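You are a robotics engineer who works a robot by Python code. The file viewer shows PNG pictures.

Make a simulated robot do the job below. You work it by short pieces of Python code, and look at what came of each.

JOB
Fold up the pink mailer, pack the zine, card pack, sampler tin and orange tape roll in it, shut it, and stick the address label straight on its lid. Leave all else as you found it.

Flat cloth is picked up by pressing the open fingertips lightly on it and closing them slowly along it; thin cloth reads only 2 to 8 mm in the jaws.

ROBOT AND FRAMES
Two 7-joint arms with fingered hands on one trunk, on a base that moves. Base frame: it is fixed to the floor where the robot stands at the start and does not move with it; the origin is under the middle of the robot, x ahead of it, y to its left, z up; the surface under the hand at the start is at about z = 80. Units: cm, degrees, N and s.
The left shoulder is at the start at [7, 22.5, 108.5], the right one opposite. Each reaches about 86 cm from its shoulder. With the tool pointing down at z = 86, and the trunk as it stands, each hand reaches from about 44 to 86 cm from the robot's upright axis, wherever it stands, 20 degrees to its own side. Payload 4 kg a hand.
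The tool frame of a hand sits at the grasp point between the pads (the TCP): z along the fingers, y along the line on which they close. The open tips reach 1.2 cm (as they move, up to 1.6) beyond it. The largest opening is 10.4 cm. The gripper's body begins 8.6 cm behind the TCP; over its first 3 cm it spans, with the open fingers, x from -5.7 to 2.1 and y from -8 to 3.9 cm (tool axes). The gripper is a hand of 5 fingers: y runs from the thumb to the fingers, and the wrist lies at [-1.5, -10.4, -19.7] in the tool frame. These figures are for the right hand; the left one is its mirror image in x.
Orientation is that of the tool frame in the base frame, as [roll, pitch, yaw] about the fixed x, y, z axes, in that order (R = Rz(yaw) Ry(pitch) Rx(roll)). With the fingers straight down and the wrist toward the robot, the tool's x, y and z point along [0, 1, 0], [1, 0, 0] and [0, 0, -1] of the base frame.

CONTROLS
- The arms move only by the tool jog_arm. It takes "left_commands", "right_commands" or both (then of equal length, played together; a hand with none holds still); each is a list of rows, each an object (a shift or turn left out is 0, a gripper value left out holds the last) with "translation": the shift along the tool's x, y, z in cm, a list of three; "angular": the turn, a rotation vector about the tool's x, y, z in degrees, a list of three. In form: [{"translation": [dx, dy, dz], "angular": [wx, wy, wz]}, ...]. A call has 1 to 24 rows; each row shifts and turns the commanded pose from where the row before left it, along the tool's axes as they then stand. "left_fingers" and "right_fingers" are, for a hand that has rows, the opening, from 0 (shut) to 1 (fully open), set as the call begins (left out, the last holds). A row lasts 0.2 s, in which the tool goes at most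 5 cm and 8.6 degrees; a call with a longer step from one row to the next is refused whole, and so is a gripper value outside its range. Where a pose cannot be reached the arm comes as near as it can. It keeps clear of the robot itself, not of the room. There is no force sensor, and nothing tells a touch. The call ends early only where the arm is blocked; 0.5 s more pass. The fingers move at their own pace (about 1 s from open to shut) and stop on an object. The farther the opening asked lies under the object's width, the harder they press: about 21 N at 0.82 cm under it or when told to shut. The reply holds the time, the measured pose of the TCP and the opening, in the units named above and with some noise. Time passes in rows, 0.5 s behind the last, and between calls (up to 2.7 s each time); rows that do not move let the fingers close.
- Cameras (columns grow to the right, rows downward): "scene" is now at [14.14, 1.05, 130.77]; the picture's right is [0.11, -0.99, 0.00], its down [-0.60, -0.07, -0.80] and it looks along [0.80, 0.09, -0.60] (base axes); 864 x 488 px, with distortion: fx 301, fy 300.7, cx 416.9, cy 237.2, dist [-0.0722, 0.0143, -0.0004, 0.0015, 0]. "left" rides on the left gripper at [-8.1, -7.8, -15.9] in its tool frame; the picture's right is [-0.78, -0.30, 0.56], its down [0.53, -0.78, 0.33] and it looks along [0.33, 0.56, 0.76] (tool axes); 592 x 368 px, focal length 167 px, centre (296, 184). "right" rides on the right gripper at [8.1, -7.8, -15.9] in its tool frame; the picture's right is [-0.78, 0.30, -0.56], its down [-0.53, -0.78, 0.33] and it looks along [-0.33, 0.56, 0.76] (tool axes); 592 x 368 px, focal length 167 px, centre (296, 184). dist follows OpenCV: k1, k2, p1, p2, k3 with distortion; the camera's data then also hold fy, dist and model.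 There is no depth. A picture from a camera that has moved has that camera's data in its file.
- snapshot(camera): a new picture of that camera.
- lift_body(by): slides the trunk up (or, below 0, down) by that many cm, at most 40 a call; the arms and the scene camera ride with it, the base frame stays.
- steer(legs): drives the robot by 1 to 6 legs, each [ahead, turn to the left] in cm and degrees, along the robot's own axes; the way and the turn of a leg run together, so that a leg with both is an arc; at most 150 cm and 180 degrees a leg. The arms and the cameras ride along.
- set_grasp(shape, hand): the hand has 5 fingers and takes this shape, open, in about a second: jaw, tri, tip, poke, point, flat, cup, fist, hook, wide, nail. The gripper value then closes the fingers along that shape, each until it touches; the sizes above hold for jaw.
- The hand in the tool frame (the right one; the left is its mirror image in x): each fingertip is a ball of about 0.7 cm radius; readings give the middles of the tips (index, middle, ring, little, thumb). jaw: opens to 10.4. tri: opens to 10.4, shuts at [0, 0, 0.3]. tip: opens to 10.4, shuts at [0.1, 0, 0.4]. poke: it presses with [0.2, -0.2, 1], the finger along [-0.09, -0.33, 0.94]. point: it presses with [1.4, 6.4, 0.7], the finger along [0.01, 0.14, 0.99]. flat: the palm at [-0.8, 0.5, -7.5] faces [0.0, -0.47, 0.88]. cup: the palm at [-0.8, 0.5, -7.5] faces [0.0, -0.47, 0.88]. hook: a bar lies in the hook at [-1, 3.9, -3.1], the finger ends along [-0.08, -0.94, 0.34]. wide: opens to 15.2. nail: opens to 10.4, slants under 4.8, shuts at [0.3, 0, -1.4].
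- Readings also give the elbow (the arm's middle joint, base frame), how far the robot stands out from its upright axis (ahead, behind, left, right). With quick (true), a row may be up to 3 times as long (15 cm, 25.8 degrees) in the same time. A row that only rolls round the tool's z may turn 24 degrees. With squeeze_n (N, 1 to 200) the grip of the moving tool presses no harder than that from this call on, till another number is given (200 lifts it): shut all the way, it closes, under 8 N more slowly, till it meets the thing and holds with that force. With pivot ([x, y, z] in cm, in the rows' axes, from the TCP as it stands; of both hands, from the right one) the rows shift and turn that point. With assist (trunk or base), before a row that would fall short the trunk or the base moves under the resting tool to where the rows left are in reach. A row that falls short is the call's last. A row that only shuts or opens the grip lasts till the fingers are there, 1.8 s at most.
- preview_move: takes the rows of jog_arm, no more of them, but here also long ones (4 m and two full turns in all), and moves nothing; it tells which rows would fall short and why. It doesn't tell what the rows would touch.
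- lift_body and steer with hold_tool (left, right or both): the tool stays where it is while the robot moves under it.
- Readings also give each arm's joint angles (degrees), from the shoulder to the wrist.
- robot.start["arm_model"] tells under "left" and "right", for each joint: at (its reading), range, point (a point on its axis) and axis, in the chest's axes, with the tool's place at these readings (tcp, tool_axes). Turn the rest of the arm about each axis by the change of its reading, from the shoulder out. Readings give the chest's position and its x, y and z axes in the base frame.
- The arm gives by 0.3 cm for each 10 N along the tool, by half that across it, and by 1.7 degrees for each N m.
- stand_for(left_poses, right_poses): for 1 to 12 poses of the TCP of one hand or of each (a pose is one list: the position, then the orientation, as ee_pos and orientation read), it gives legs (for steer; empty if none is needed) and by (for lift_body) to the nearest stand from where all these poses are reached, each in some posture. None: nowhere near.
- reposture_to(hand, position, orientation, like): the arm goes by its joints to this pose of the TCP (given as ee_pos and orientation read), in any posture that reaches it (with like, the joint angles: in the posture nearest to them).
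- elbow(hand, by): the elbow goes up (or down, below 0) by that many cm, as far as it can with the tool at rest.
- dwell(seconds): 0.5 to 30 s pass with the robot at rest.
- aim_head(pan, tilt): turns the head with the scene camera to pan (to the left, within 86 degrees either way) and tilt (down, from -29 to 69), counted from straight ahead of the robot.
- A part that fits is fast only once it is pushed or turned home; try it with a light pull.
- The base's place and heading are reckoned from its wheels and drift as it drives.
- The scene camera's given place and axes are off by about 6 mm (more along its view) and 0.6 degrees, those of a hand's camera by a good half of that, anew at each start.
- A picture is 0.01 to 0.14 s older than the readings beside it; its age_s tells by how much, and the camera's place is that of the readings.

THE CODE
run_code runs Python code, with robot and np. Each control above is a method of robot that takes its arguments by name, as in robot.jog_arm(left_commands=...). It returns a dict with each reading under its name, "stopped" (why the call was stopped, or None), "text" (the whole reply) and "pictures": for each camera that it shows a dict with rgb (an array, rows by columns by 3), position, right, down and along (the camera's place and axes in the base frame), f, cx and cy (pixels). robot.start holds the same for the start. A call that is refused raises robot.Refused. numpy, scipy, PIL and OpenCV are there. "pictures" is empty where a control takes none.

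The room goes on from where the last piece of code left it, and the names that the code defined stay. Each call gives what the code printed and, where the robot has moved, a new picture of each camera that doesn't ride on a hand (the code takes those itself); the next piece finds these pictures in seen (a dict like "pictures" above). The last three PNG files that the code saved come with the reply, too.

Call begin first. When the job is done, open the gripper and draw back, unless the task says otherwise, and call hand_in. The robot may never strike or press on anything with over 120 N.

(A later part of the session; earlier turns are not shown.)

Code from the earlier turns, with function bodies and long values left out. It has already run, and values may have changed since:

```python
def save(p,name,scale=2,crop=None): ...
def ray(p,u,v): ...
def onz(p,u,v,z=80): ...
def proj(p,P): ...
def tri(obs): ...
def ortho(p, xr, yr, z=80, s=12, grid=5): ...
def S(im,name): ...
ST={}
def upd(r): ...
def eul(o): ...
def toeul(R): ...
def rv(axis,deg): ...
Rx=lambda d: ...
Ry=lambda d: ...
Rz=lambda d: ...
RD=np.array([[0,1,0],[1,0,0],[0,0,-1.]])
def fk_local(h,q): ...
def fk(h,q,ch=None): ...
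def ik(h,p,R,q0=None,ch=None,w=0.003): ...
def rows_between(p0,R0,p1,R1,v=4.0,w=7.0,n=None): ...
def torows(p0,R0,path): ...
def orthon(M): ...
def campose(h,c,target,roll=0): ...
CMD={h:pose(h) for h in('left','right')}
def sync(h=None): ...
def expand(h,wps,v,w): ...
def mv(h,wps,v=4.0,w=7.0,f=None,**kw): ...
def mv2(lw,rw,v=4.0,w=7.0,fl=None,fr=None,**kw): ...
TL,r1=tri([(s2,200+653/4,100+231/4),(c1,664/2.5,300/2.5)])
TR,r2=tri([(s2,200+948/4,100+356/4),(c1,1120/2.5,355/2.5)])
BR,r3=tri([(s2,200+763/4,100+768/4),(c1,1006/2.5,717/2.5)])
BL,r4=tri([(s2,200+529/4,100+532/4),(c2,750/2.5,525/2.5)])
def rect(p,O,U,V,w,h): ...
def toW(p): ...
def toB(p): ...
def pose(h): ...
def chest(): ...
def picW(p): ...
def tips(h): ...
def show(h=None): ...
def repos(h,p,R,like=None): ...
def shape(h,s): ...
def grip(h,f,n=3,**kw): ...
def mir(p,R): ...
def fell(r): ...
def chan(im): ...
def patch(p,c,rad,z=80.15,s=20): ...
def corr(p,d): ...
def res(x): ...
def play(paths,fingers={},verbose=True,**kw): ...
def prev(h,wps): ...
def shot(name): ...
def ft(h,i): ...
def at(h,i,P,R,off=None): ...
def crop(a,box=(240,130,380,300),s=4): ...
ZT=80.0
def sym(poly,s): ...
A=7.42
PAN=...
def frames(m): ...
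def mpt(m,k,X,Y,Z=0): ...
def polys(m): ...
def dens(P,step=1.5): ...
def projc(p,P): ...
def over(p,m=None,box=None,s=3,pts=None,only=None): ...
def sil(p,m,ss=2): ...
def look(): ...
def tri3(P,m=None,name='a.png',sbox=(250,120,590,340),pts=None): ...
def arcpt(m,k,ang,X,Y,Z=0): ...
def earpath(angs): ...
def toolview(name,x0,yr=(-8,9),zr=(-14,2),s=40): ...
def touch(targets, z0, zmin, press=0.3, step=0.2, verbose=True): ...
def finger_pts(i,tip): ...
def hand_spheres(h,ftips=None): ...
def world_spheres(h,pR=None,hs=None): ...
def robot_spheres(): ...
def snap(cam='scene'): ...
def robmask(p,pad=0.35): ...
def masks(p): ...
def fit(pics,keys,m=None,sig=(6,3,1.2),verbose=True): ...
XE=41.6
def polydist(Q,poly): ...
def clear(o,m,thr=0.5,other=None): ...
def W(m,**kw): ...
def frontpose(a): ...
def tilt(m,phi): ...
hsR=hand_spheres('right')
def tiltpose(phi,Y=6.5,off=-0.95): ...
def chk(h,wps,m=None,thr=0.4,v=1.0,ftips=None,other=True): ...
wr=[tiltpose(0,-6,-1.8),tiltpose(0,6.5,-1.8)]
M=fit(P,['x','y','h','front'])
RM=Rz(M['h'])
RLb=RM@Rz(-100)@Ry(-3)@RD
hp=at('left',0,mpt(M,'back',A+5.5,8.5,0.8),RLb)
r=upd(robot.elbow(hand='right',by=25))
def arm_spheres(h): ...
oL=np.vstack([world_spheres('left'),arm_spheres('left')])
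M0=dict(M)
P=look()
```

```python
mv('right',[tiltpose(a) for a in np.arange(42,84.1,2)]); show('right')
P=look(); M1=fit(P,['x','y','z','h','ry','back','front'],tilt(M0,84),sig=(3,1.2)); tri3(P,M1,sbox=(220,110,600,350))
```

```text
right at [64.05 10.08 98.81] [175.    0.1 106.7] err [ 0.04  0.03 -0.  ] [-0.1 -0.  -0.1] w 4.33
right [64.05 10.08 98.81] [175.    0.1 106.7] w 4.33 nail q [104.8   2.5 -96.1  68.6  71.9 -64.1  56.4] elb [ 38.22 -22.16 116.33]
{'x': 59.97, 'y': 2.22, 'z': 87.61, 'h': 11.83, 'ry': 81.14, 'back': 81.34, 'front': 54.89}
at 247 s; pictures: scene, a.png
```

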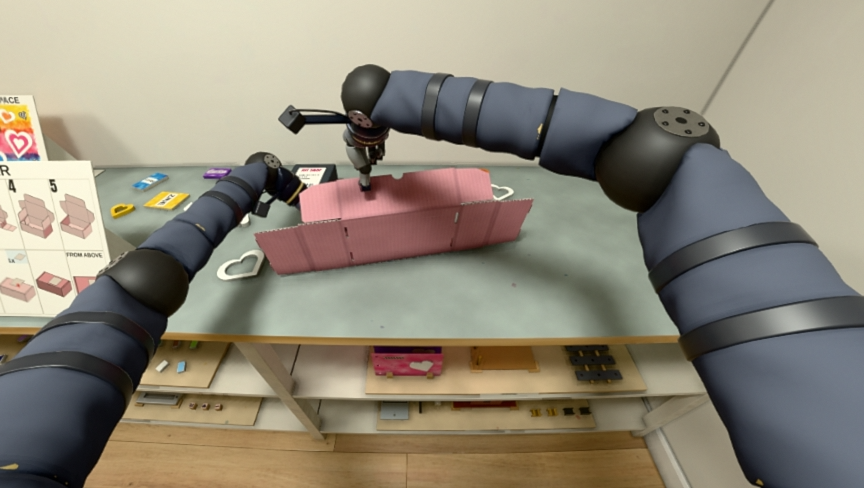

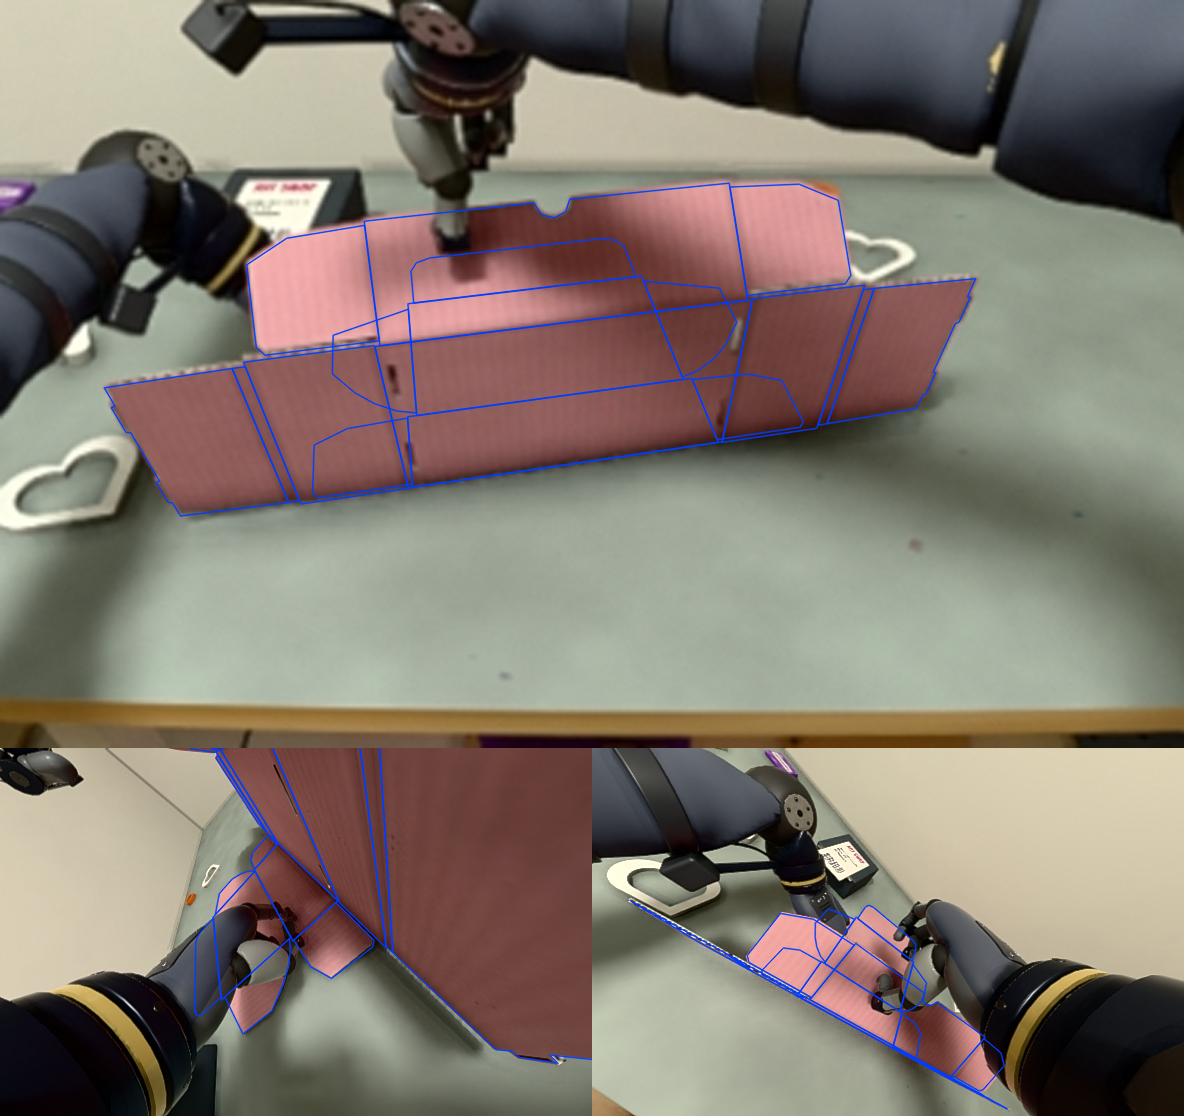

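```python
mv('right',[tiltpose(a) for a in np.arange(82,43,-3)])
P=look(); M1=fit(P,['x','y','z','h','ry','back','front'],tilt(M0,48),sig=(3,1.2)); print(clear(world_spheres('right'),M1,2))
mv('left',[(CMD['left'][0]+[0,0,2],),(CMD['left'][0]+[-1,8,6],),(CMD['left'][0]+[-6,17,12],Rz(-80)@RD)],v=2.5)
P=look(); M1=fit(P,['x','y','z','h','ry','back','front'],M1,sig=(3,1.2)); tri3(P,M1,sbox=(220,110,600,350))
```

```text
right at [51.93  7.59 95.75] [169.    0.1 106.6] err [0.07 0.07 0.01] [-0.1 -0.1 -0.2] w 4.3
{'x': 56.07, 'y': 1.45, 'z': 85.57, 'h': 11.58, 'ry': 45.35, 'back': 45.66, 'front': 45.4}
{'front:mid': 1.3, 'front:ring': 1.2, 'front:thumb': -0.0}
left at [59.95 35.43 92.06] [179.8   0.1  10.1] err [ 0.06  0.07 -0.03] [-0.2  0.1  0.1] w 9.58
{'x': 55.95, 'y': 1.36, 'z': 85.51, 'h': 11.38, 'ry': 45.98, 'back': 46.23, 'front': 45.27}
at 253 s; pictures: scene, a.png
```

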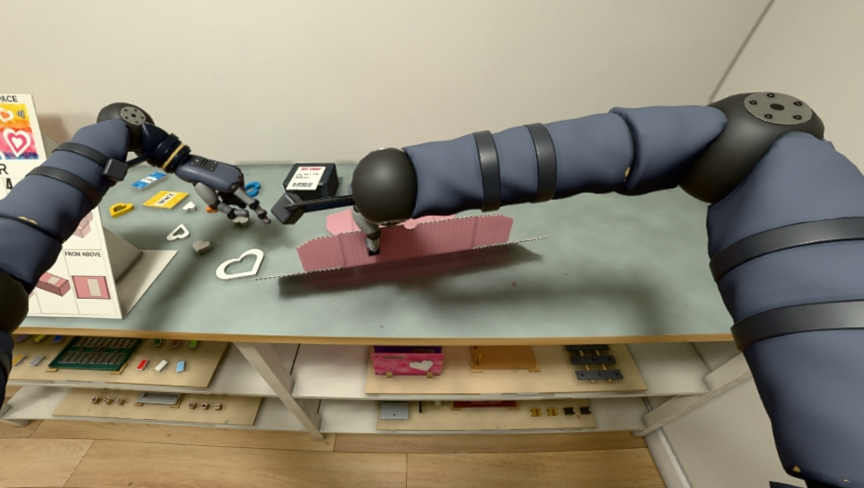

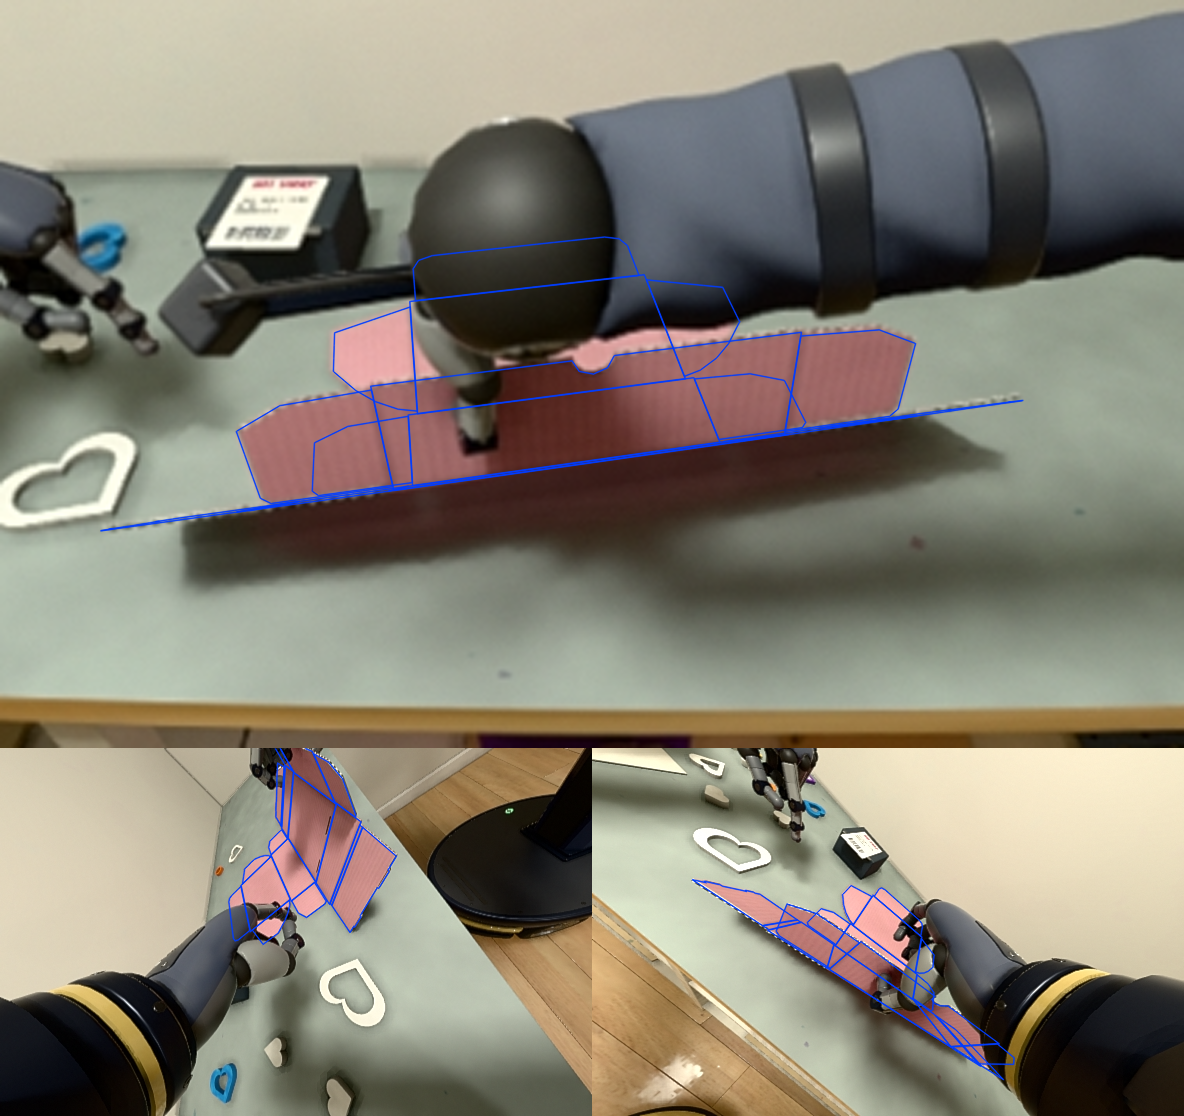

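```python
print(prev('right',[tiltpose(a) for a in np.arange(42,-1,-6)]))
mv('right',[tiltpose(a) for a in np.arange(42,19,-2)],verbose=False)
P=look(); M1=fit(P,['x','y','z','h','ry','back'],W(tilt(M0,22),back=45),sig=(6,3,1.2)); print(clear(world_spheres('right'),M1,2)); tri3(P,M1,sbox=(220,110,600,350))
```

```text
every row is in reach
{'x': 54.45, 'y': 1.13, 'z': 83.64, 'h': 11.85, 'ry': 26.69, 'back': 41.38}
{'front:mid': -0.3, 'front:ring': -0.4, 'front:lit': 0.0, 'front:thumb': 1.6}
at 256 s; pictures: scene, a.png
```

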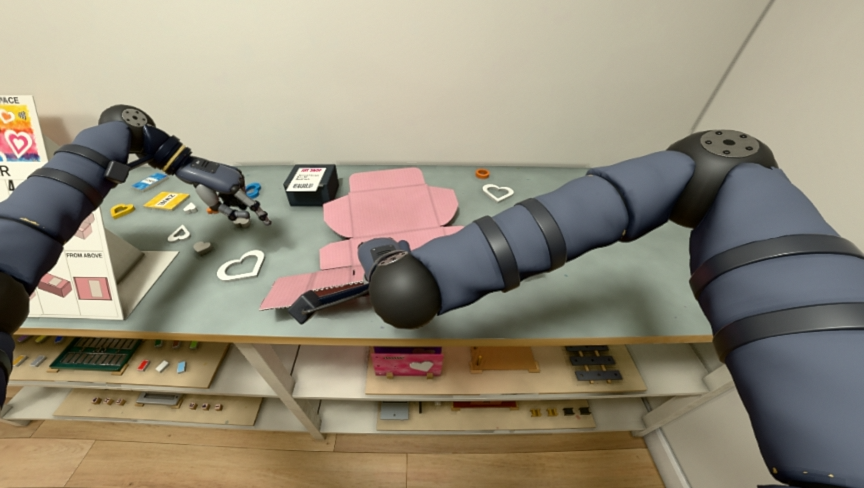

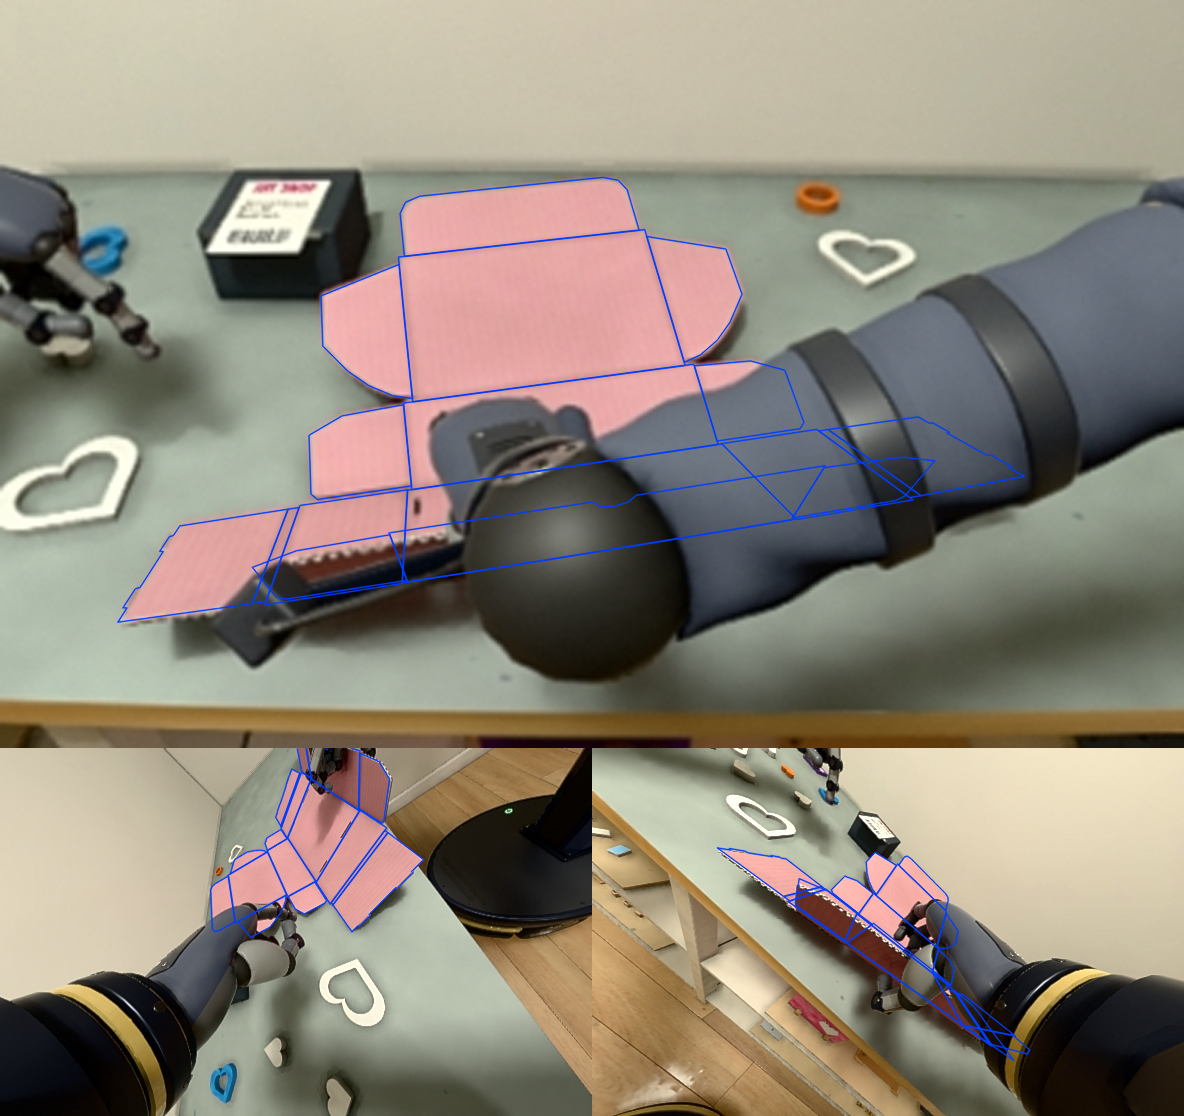

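```python
mv('right',[tiltpose(a) for a in np.arange(18,-0.1,-2)],verbose=False)
P=look(); M1=fit(P,['x','y','z','h','ry','back','lid'],W(M0,back=42),sig=(6,3,1.2)); print(clear(world_spheres('right'),M1,2)); tri3(P,M1,sbox=(220,110,600,350)); show('right')
```

```text
{'x': 53.55, 'y': 0.95, 'z': 80.55, 'h': 11.71, 'ry': 0.91, 'back': 39.61, 'lid': 0.65}
{'front:mid': 1.9, 'front:ring': 1.8, 'front:thumb': 0.3}
right [43.77  5.76 82.93] [163.9  -0.1 106.9] w 4.31 nail q [  95.2   11.3 -114.   124.1   27.5  -81.8  111.4] elb [ 38.84 -27.21 110.76]
at 259 s; pictures: scene, a.png
```

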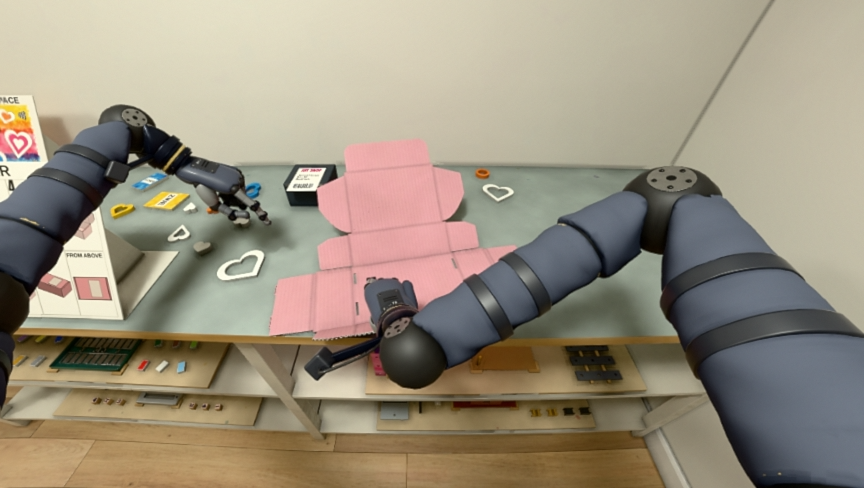

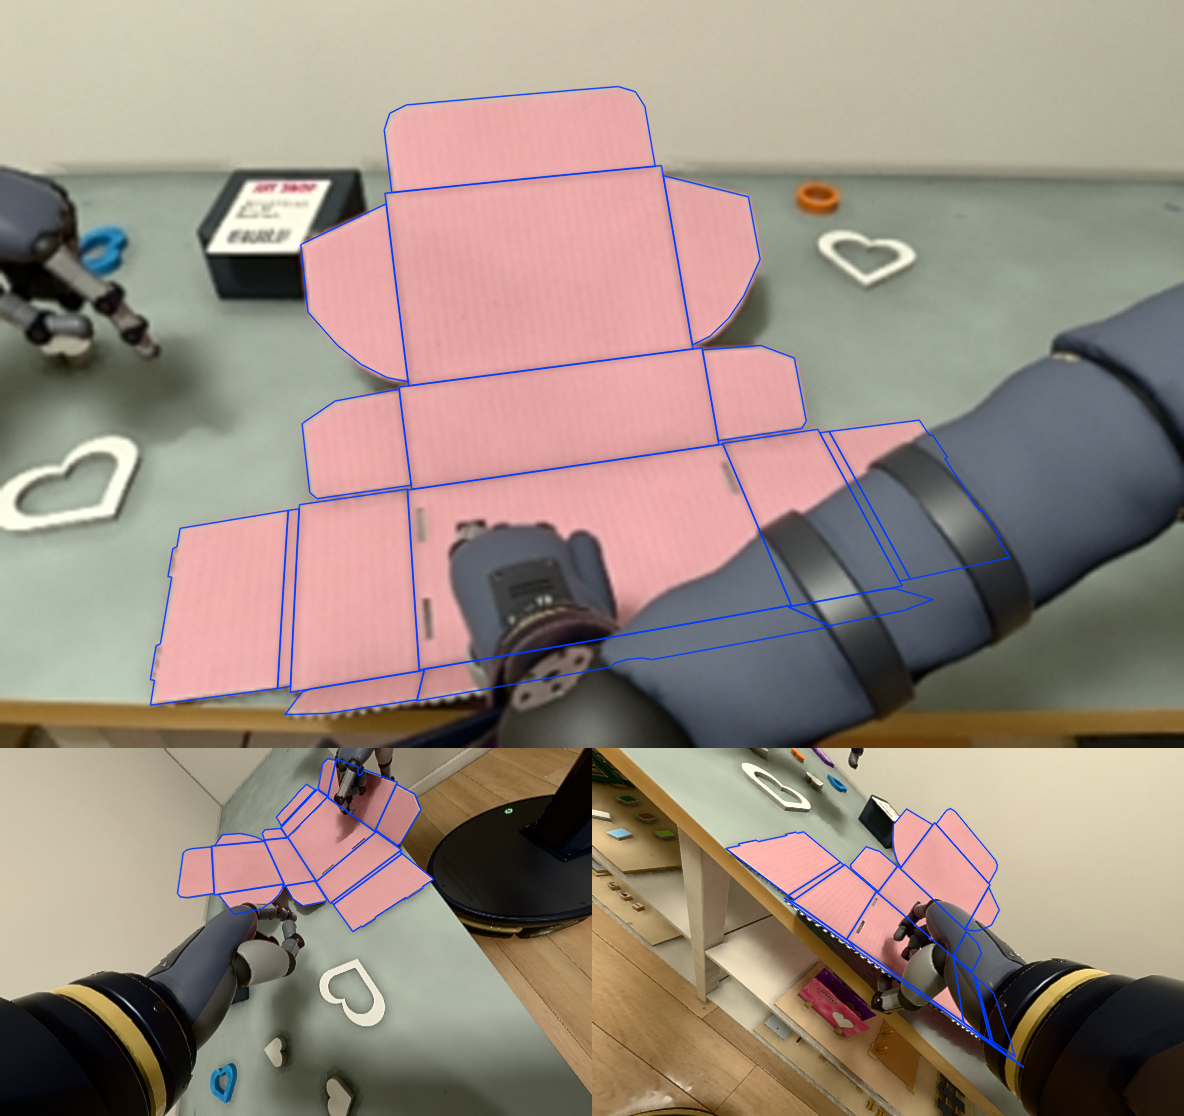

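```python
M=fit(P,['x','y','h','back','front'],W(M0,back=40),sig=(3,1.2)); RM=Rz(M['h'])
wr=[(CMD['right'][0]+RM@[-1.6,0,0],),(CMD['right'][0]+RM@[-1.6,0,7],),(np.array([50,5,93.]),RM@Ry(-3)@RD)]
print(chk('right',wr),prev('right',wr))
def minclear(o,m,other=None,skip=None,items=None):
    F=frames(m); d=np.full(len(o),9.)
    for k in PAN:
        R,t=F[k]; d=np.minimum(d,polydist((o[:,:3]-t)@R,PAN[k][3])-o[:,3]-0.08)
    dx=XE-o[:,0]; dz=o[:,2]-ZT
    d=np.minimum(d,np.where((dx>0)&(dz>0),np.hypot(dx,dz),np.maximum(dx,dz))-o[:,3])
    if other is not None: d=np.minimum(d,(np.linalg.norm(o[:,None,:3]-other[None,:,:3],axis=-1)-other[None,:,3]).min(1)-o[:,3]-1.0)
    if skip is not None: d=d[~skip]
    return d.min()
def tipmask(hs,f,rad=1.6): return np.linalg.norm(hs[:,:3]-f,axis=1)<rad
def wristreach(h,p,R):
    c,C=chest(); sh=c+C@[7,22.5 if h=='left' else -22.5,0]; w=p+R@np.array([1.5 if h=='left' else -1.5,-10.4,-19.7]); return np.linalg.norm(w-sh)
hsL=hand_spheres('left'); skL=tipmask(hsL,ft('left',0))
def ori(yaw,pitch,roll=0): return RM@Rz(yaw)@Rx(0)@Ry(-pitch)@rv([1,0,0],roll)@RD
for th,rr in[(40,8),(40,11),(55,7),(70,6.3),(90,6.3),(125,6.3)]:
    res=[]
    for yaw in(-80,-90,-100,-110,-120):
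        for pitch in(0,15,30,45,55):
            for roll in(-45,-20,0,20):
                R=ori(yaw,pitch,roll); pR=at('left',0,arcpt(M,'back',th,A+rr,8.5,-0.8),R)
                if wristreach('left',*pR)>64.5: continue
                res.append((round(minclear(world_spheres('left',pR,hsL),W(M,back=th),skip=skL),2),yaw,pitch,roll,round(wristreach('left',*pR))))
    print(th,rr,[(float(a),*b) for a,*b in sorted(res,reverse=True)[:6]])
```

```text
{'x': 53.68, 'y': 1.03, 'h': 11.57, 'back': 40.0, 'front': 46.92}
{'front:thumb': 0.3} every row is in reach
40 8 [(-0.0, -100, 0, 20, 55), (-0.01, -80, 15, 20, 49), (-0.03, -90, 0, 20, 53), (-0.07, -80, 0, 20, 50), (-0.3, -110, 0, 20, 58), (-0.43, -90, 15, 20, 53)]
40 11 [(-0.0, -100, 0, 20, 58), (-0.01, -80, 15, 20, 51), (-0.03, -90, 0, 20, 55), (-0.07, -80, 0, 20, 52), (-0.3, -110, 0, 20, 61), (-0.43, -90, 15, 20, 55)]
55 7 [(-0.25, -80, 30, 20, 48), (-0.3, -80, 0, 20, 48), (-0.54, -100, 45, 20, 59), (-0.63, -80, 45, -20, 64), (-0.68, -110, 45, 20, 63), (-0.71, -90, 45, 0, 61)]
70 6.3 [(0.01, -90, 30, -20, 64), (-0.3, -80, 45, -20, 62), (-0.31, -90, 15, -20, 63), (-0.32, -100, 45, 0, 63), (-0.58, -80, 15, -20, 59), (-0.62, -90, 55, 0, 61)]
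90 6.3 [(0.8, -80, 0, -45, 64), (0.68, -100, 15, -20, 64), (0.64, -80, 15, -45, 64), (0.61, -100, 0, -20, 63), (0.32, -90, 15, -20, 61), (0.3, -90, 45, -20, 64)]
125 6.3 [(1.71, -80, 0, -45, 60), (1.69, -90, 0, -45, 64), (1.46, -100, 15, -20, 60), (1.45, -110, 15, -20, 64), (1.44, -90, 0, -20, 56), (1.39, -100, 0, -20, 59)]
at 259 s; pictures: scene
```

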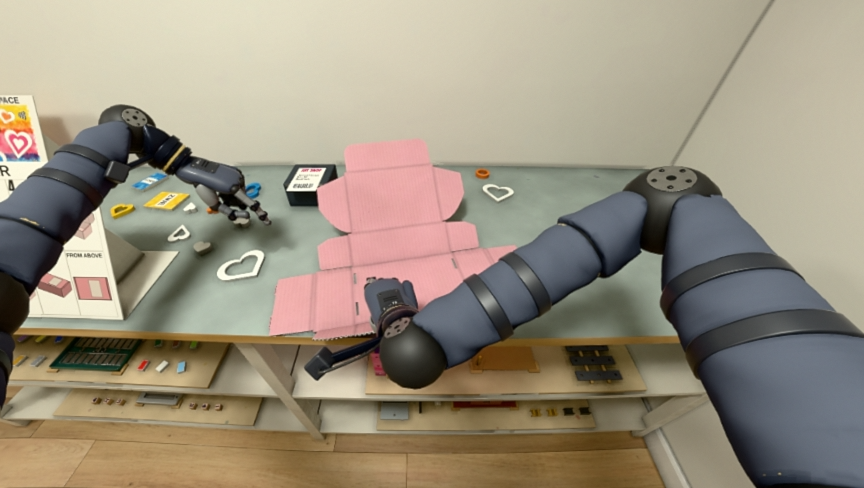

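```python
mv('right',wr,v=2); shape('right','point')
r=upd(robot.steer(legs=[[7,0]],hold_tool='both')); sync(); show(); print(chest()[0])
P=look(); M=fit(P,['x','y','h','back','front'],sig=(3,1.2)); RM=Rz(M['h'])
hsR=hand_spheres('right'); hsL=hand_spheres('left')
RRh=ori(10,2); hpR=at('right',0,mpt(M,'base',1.5,6,0.75),RRh); oR=world_spheres('right',hpR,hsR)
def backpose(th):
    rr=np.interp(th,[40,60,85],[14,10,6.4]); R=ori(np.interp(th,[40,90],[-100,-97]),np.interp(th,[40,65,95],[48,42,18]),np.interp(th,[40,70,95],[-5,-18,-20]))
    return at('left',0,arcpt(M,'back',th,A+rr,6.5,-0.8),R)
for th in[40,50,60,70,80,90,110,125]:
    print(th,round(wristreach('left',*backpose(th)),1),clear(world_spheres('left',backpose(th),hsL),W(M,back=th),0.6,oR),'|',clear(oR,W(M,back=th),1.5))
print(prev('left',[backpose(t) for t in range(35,126,10)]),prev('right',[hpR]))
```

```text
right at [50.11  5.03 92.9 ] [176.8  -0.2 101.4] err [ 0.11  0.03 -0.1 ] [ 0.2 -0.2 -0.2] w 4.31
left [59.99 35.48 92.09] [179.7   0.1  10.1] w 9.58 point q [ 72.3  62.5 -57.8  78.7 112.5 -88.2 -63.5] elb [ 29.79  50.8  104.66]
right [50.1   4.98 92.92] [177.   -0.2 101.4] w 0.0 point q [106.9  14.  -98.1 120.3  62.  -82.6  99.2] elb [ 44.35 -28.96 117.83]
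[  6.27  -0.04 108.68]
{'x': 53.83, 'y': 0.93, 'h': 11.81, 'back': 41.25, 'front': 43.45}
40 65.8 {'lid:idx': -0.7, 'lid:thumb': 0.5, 'dL:idx': -0.9, 'dL:mid': 0.4, 'dL:thumb': 0.5, 'dL:palm': -0.8} | {'base:idx': -0.0, 'table:idx': 0.2}
50 63.8 {'lid:idx': -0.8, 'lid:thumb': 0.5, 'dL:idx': -0.5, 'dL:thumb': 0.5, 'dL:palm': 0.1} | {'base:idx': -0.0, 'table:idx': 0.2}
60 62.2 {'lid:idx': -0.1, 'lid:thumb': 0.6, 'dL:idx': 0.3, 'dL:thumb': 0.6} | {'base:idx': -0.0, 'table:idx': 0.2}
70 60.9 {'lid:idx': 0.0} | {'base:idx': -0.0, 'table:idx': 0.2}
80 58.6 {'back:idx': 0.0, 'lid:idx': 0.1} | {'base:idx': -0.0, 'table:idx': 0.2}
90 56.7 {'back:idx': 0.0, 'lid:idx': 0.4} | {'base:idx': -0.0, 'table:idx': 0.2}
110 54.3 {'back:idx': 0.0, 'lid:idx': 0.5} | {'base:idx': -0.0, 'table:idx': 0.2}
125 52.9 {'back:idx': 0.0, 'lid:idx': 0.5} | {'base:idx': -0.0, 'back:idx': 1.5, 'lid:idx': 1.5, 'lid:mid': 1.1, 'lid:ring': 1.1, 'lid:lit': 1.2, 'lid:palm': 0.9, 'table:idx': 0.2}
left hand would fall short: row 1, 2 (row 1: joint 4 at its end (1 is at the shoulder); short by 3.3 cm and 6.0 degrees; another posture of the arm reaches the last pose; with assist the robot looks for a place from which the rows are in reach) every row is in reach
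at 265 s; pictures: scene
```

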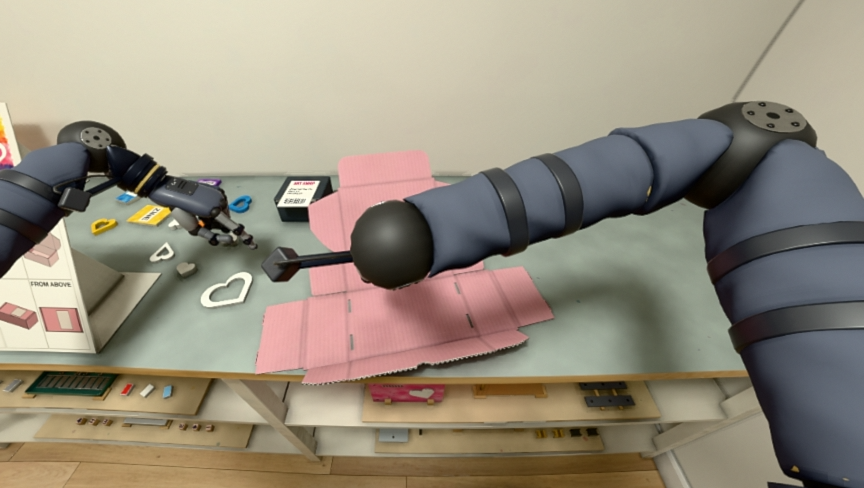

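```python
def backpose(th,off=-0.8,dY=0):
    rr=np.interp(th,[40,62,88],[14.5,14,6.4]); Y=np.interp(th,[45,64],[14,6.5])+dY
    R=ori(np.interp(th,[40,70,90],[-88,-95,-97]),np.interp(th,[40,65,95],[42,42,18]),np.interp(th,[40,70,95],[0,-15,-20]))
    return at('left',0,arcpt(M,'back',th,A+rr,Y,off),R)
entry=[backpose(41,-1.8,8),backpose(41,-1.8,0),backpose(41)]
print(chk('left',entry),prev('left',entry+[backpose(t) for t in range(45,126,5)]))
for th in[41,50,55,60,65,70,80,90]:
    print(th,round(wristreach('left',*backpose(th)),1),clear(world_spheres('left',backpose(th),hsL),W(M,back=th),0.6,oR))
ph=mpt(M,'base',1.0,6)
mv('right',[at('right',0,ph+[0,0,3],RRh)],v=2.5)
touch({'right':(0,ph,RRh)},81.6,80.2,press=0.3); show()
```

```text
{'dL:idx': -0.8, 'dL:thumb': 0.3} every row is in reach
41 59.5 {'dL:idx': -0.7, 'dL:thumb': 0.2}
50 59.6 {'dL:idx': -0.7, 'dL:thumb': -0.3}
55 59.5 {'lid:idx': -0.3, 'dL:idx': -0.9, 'dL:thumb': -0.1, 'dL:palm': -0.1}
60 59.5 {'lid:idx': -0.5, 'dL:idx': -0.6, 'dL:thumb': 0.0, 'dL:palm': -0.2}
65 59.4 {'lid:idx': -0.1, 'lid:thumb': 0.2, 'dL:idx': 0.1, 'dL:thumb': 0.2}
70 59.0 {'lid:idx': 0.0, 'lid:thumb': 0.3, 'dL:thumb': 0.3}
80 57.3 {'lid:idx': 0.0, 'lid:thumb': 0.4, 'dL:thumb': 0.4}
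90 56.5 {'back:idx': 0.0, 'lid:idx': 0.3}
right at [48.39  3.47 82.94] [177.9  -0.1 111.9] err [ 0.01  0.03 -0.03] [ 0.1 -0.1  0.1] w 0.0
touch {'right': ([53.8, 7.24, 80.84], 80.4, np.float64(0.08))}
left [59.99 35.46 92.08] [179.8   0.1  10.1] w 9.58 point q [ 72.1  62.5 -57.8  78.7 112.4 -88.1 -63.6] elb [ 29.96  50.83 104.53]
right [48.39  3.59 80.56] [177.4  -0.2 111.9] w 0.0 point q [  93.7   17.  -111.5  123.7   39.7  -72.6   99. ] elb [ 45.4  -30.73 110.19]
at 271 s; pictures: scene
```

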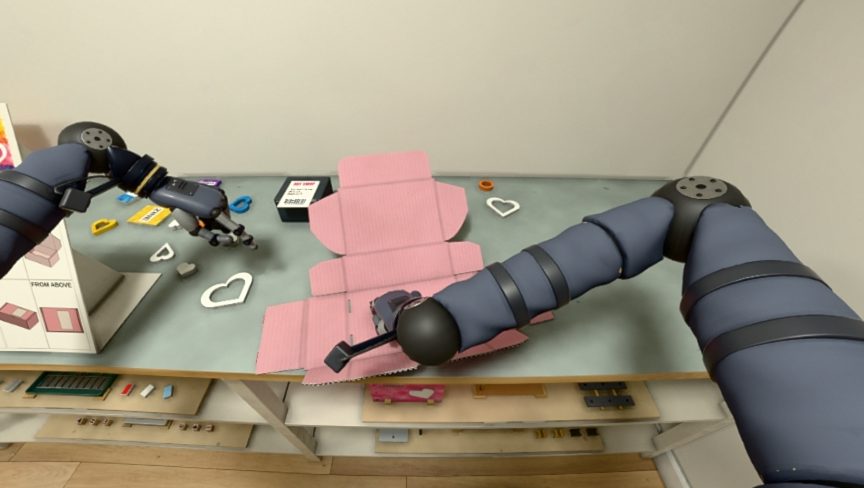

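```python
CARD=np.array([toW(x) for x in (TL,TR,BR,BL)]); print(CARD)
cardpts=np.array([CARD[2]+(CARD[1]-CARD[2])*a+(CARD[3]-CARD[2])*b for a in np.linspace(0,1,16) for b in np.linspace(0,1,21)])
def cardgap(h='left'):
    o=np.vstack([world_spheres(h),arm_spheres(h)]); return round(float((np.linalg.norm(o[:,None,:3]-cardpts[None],axis=-1).min(1)-o[:,3]).min()),1)
print(cardgap())
e0=backpose(41,-1.8,4.3)
mid=(e0[0]+[-1,1,3],ori(-88,20,0))
print(chk('left',[mid,e0]))
mv('left',[mid],v=2.5); print(cardgap()); mv('left',[e0],v=1.5); print(cardgap()); show('left')
if cardgap()>2:
    mv('left',[backpose(41,-1.8,0),backpose(41)]+[backpose(t) for t in np.arange(43,66,2)],v=1.5); print(cardgap())
P=look(); M1=fit(P,['x','y','h','back','lid','dL'],W(M,back=64),sig=(3,1.2)); tri3(P,M1,sbox=(220,110,600,390))
```

```text
[[ 56.84  97.41 106.98]
 [ 58.01  57.06 106.6 ]
 [ 43.11  56.82  80.51]
 [ 42.3   97.02  81.94]]
7.3
{}
left at [68.6  28.66 87.07] [160.2  -0.2  13.9] err [ 0.16  0.01 -0.03] [ 0.2 -0.1  0.1] w 9.58
7.4
left at [69.45 27.67 84.05] [137.6   0.1  13.5] err [-0.    0.03 -0.05] [-0.3 -0.4  0.3] w 9.58
7.1
left [69.45 27.67 84.05] [137.6   0.1  13.5] w 9.58 point q [ 55.5  40.  -41.6  41.5 134.9 -84.  -93.3] elb [35.91 42.03 94.99]
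left at [66.57 14.6  87.26] [137.4   9.   -0.5] err [-0.05 -0.06 -0.05] [ 0.1 -0.3 -0.1] w 9.58
14.5
{'x': 53.71, 'y': 0.88, 'h': 11.63, 'back': 65.91, 'lid': 0.46, 'dL': 1.12}
at 278 s; pictures: scene, a.png
```

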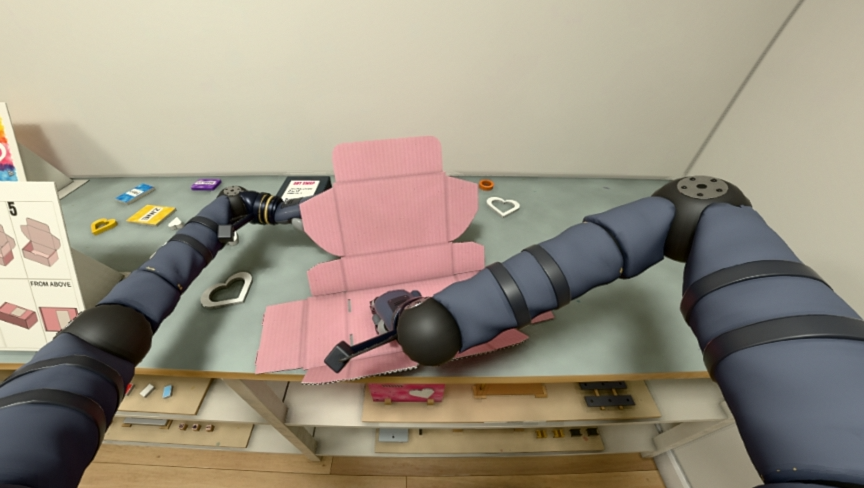

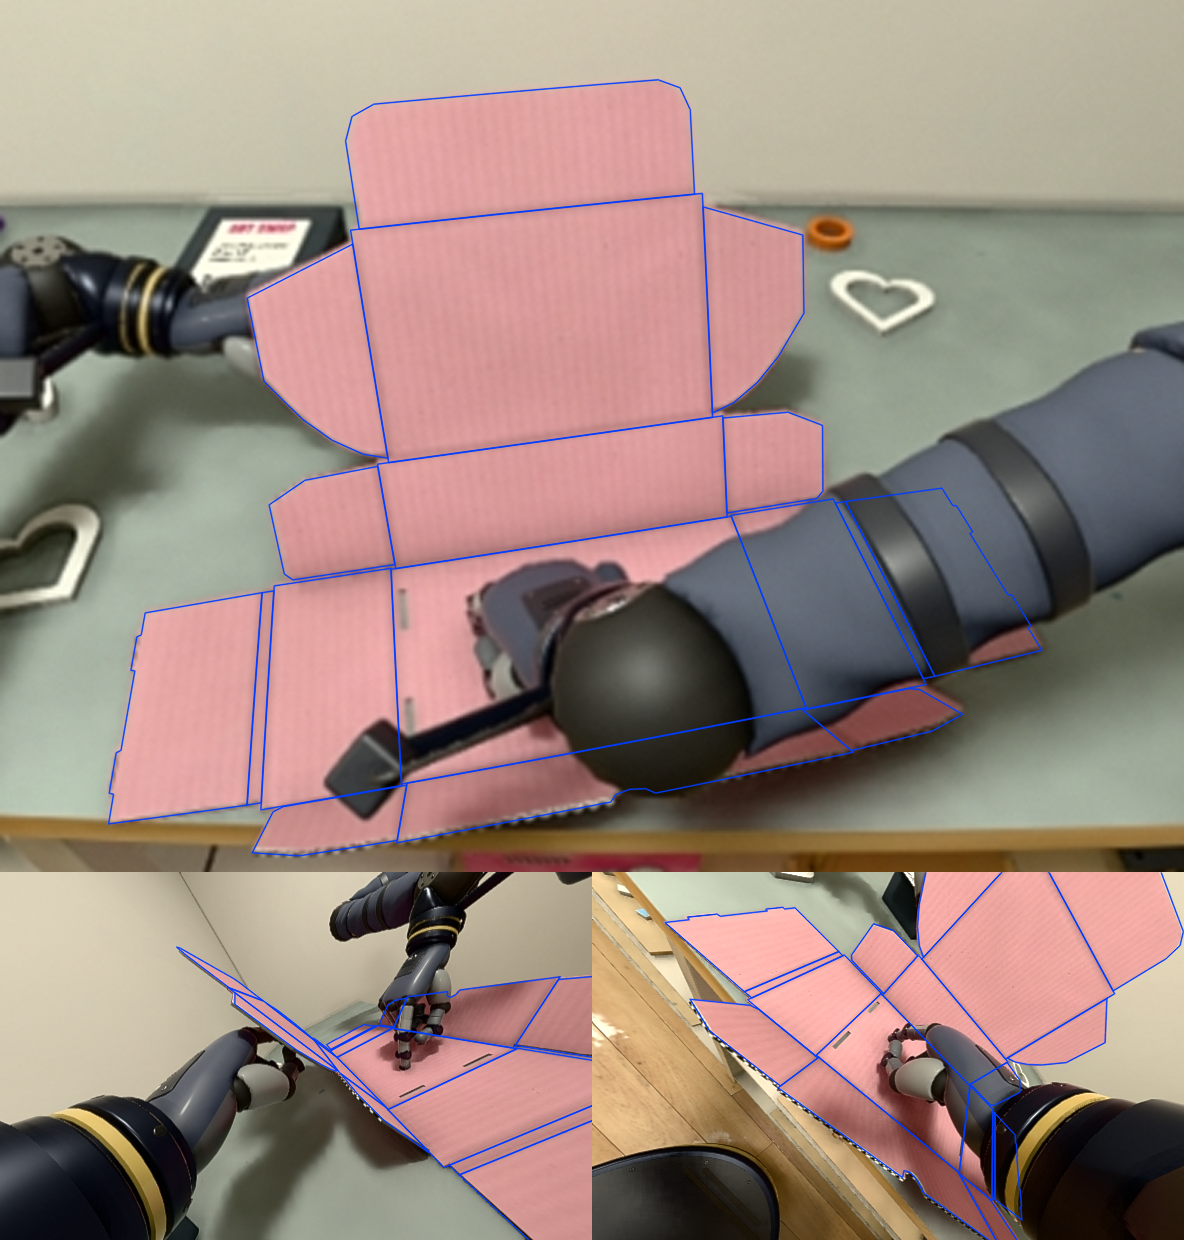

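```python
oRa=np.vstack([world_spheres('right'),arm_spheres('right')])
for t in(110,118,125,130): print(t,clear(oRa,W(M,back=t),2))
mv('left',[backpose(t) for t in np.arange(67,118.1,1.5)],v=1.5)
P=look(); M1=fit(P,['x','y','h','back','lid'],W(M,back=118),sig=(3,1.2)); tri3(P,M1,'a.png',sbox=(220,110,600,390))
mv('left',[backpose(t) for t in np.arange(115,84,-3)]+[backpose(85,-2.5)],v=1.5)
P=look(); M1=fit(P,['x','y','h','back','lid'],W(M1,back=85),sig=(3,1.2)); print(clear(world_spheres('left'),M1,2))
```

```text
110 {'base:idx': -0.1, 'table:idx': 0.2}
118 {'base:idx': -0.1, 'table:idx': 0.2}
125 {'base:idx': -0.1, 'back:idx': 1.8, 'lid:idx': 1.8, 'lid:mid': 1.6, 'lid:ring': 1.6, 'lid:lit': 1.8, 'lid:palm': 1.5, 'table:idx': 0.2}
130 {'base:idx': -0.1, 'back:idx': 1.2, 'lid:idx': 1.0, 'lid:mid': 0.5, 'lid:ring': 0.6, 'lid:lit': 0.6, 'lid:palm': 0.3, 'tuck:wrist': 1.2, 'tuck:arm': 0.0, 'table:idx': 0.2}
left at [58.32 14.2  83.8 ] [161.1  19.2  -1. ] err [ 0.09  0.03 -0.09] [0.2 0.2 0.5] w 9.58
{'x': 53.4, 'y': 0.83, 'h': 12.32, 'back': 116.36, 'lid': -0.79}
left at [63.59 14.49 84.55] [153.1  16.2  -2.7] err [-0.02 -0.05  0.07] [0.2 0.1 0. ] w 0.0
{'x': 53.42, 'y': 0.77, 'h': 12.2, 'back': 77.05, 'lid': -1.29}
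{'back:idx': 1.0, 'lid:idx': 0.9, 'lid:thumb': 1.3, 'dL:thumb': 1.4}
at 289 s; pictures: scene, a.png
```

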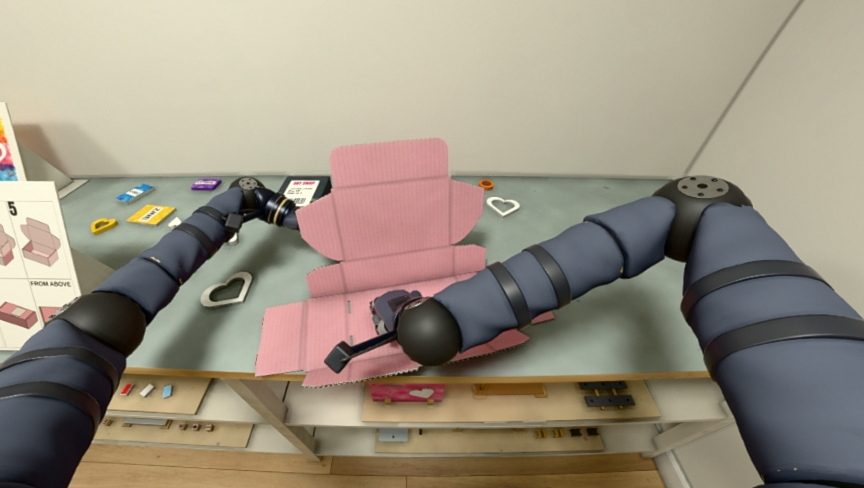

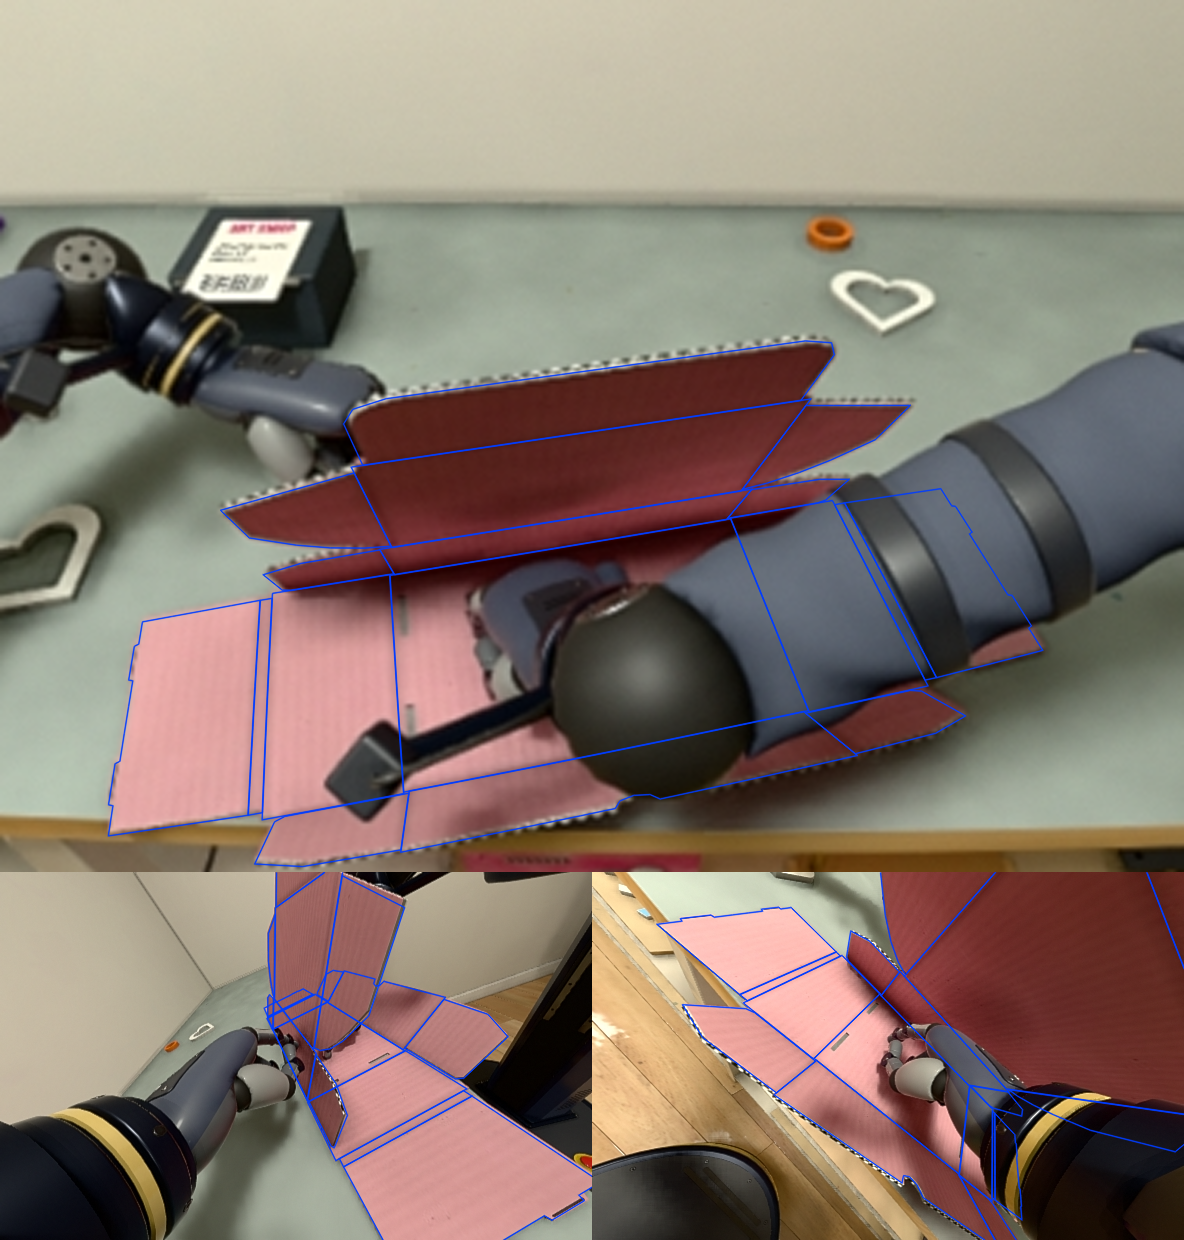

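```python
M=M1; RM=Rz(M['h'])
mv('left',[backpose(t) for t in np.arange(85,131.1,2)],v=1.5)
upd(robot.dwell(seconds=3))
P=look(); M1=fit(P,['x','y','h','back','lid'],W(M,back=129),sig=(3,1.2)); tri3(P,M1,'a.png',sbox=(220,110,600,390))
mv('left',[backpose(t) for t in np.arange(127,86,-3)]+[backpose(88,-2.5)],v=1.5)
P=look(); M1=fit(P,['x','y','h','back','lid'],W(M1,back=85),sig=(3,1.2)); print(clear(world_spheres('left'),M1,2))
```

```text
left at [56.84 13.79 83.2 ] [160.8  19.   -0.9] err [ 0.27 -0.05  0.04] [-0.1  0.   0.4] w 0.02
{'x': 53.48, 'y': 0.88, 'h': 12.39, 'back': 129.81, 'lid': 6.11}
left at [62.94 14.93 83.65] [155.3  17.   -2.3] err [0.13 0.08 0.06] [ 0.  0. -0.] w 9.6
{'x': 53.43, 'y': 0.93, 'h': 12.23, 'back': 100.31, 'lid': 0.82}
{}
at 302 s; pictures: scene, a.png
```

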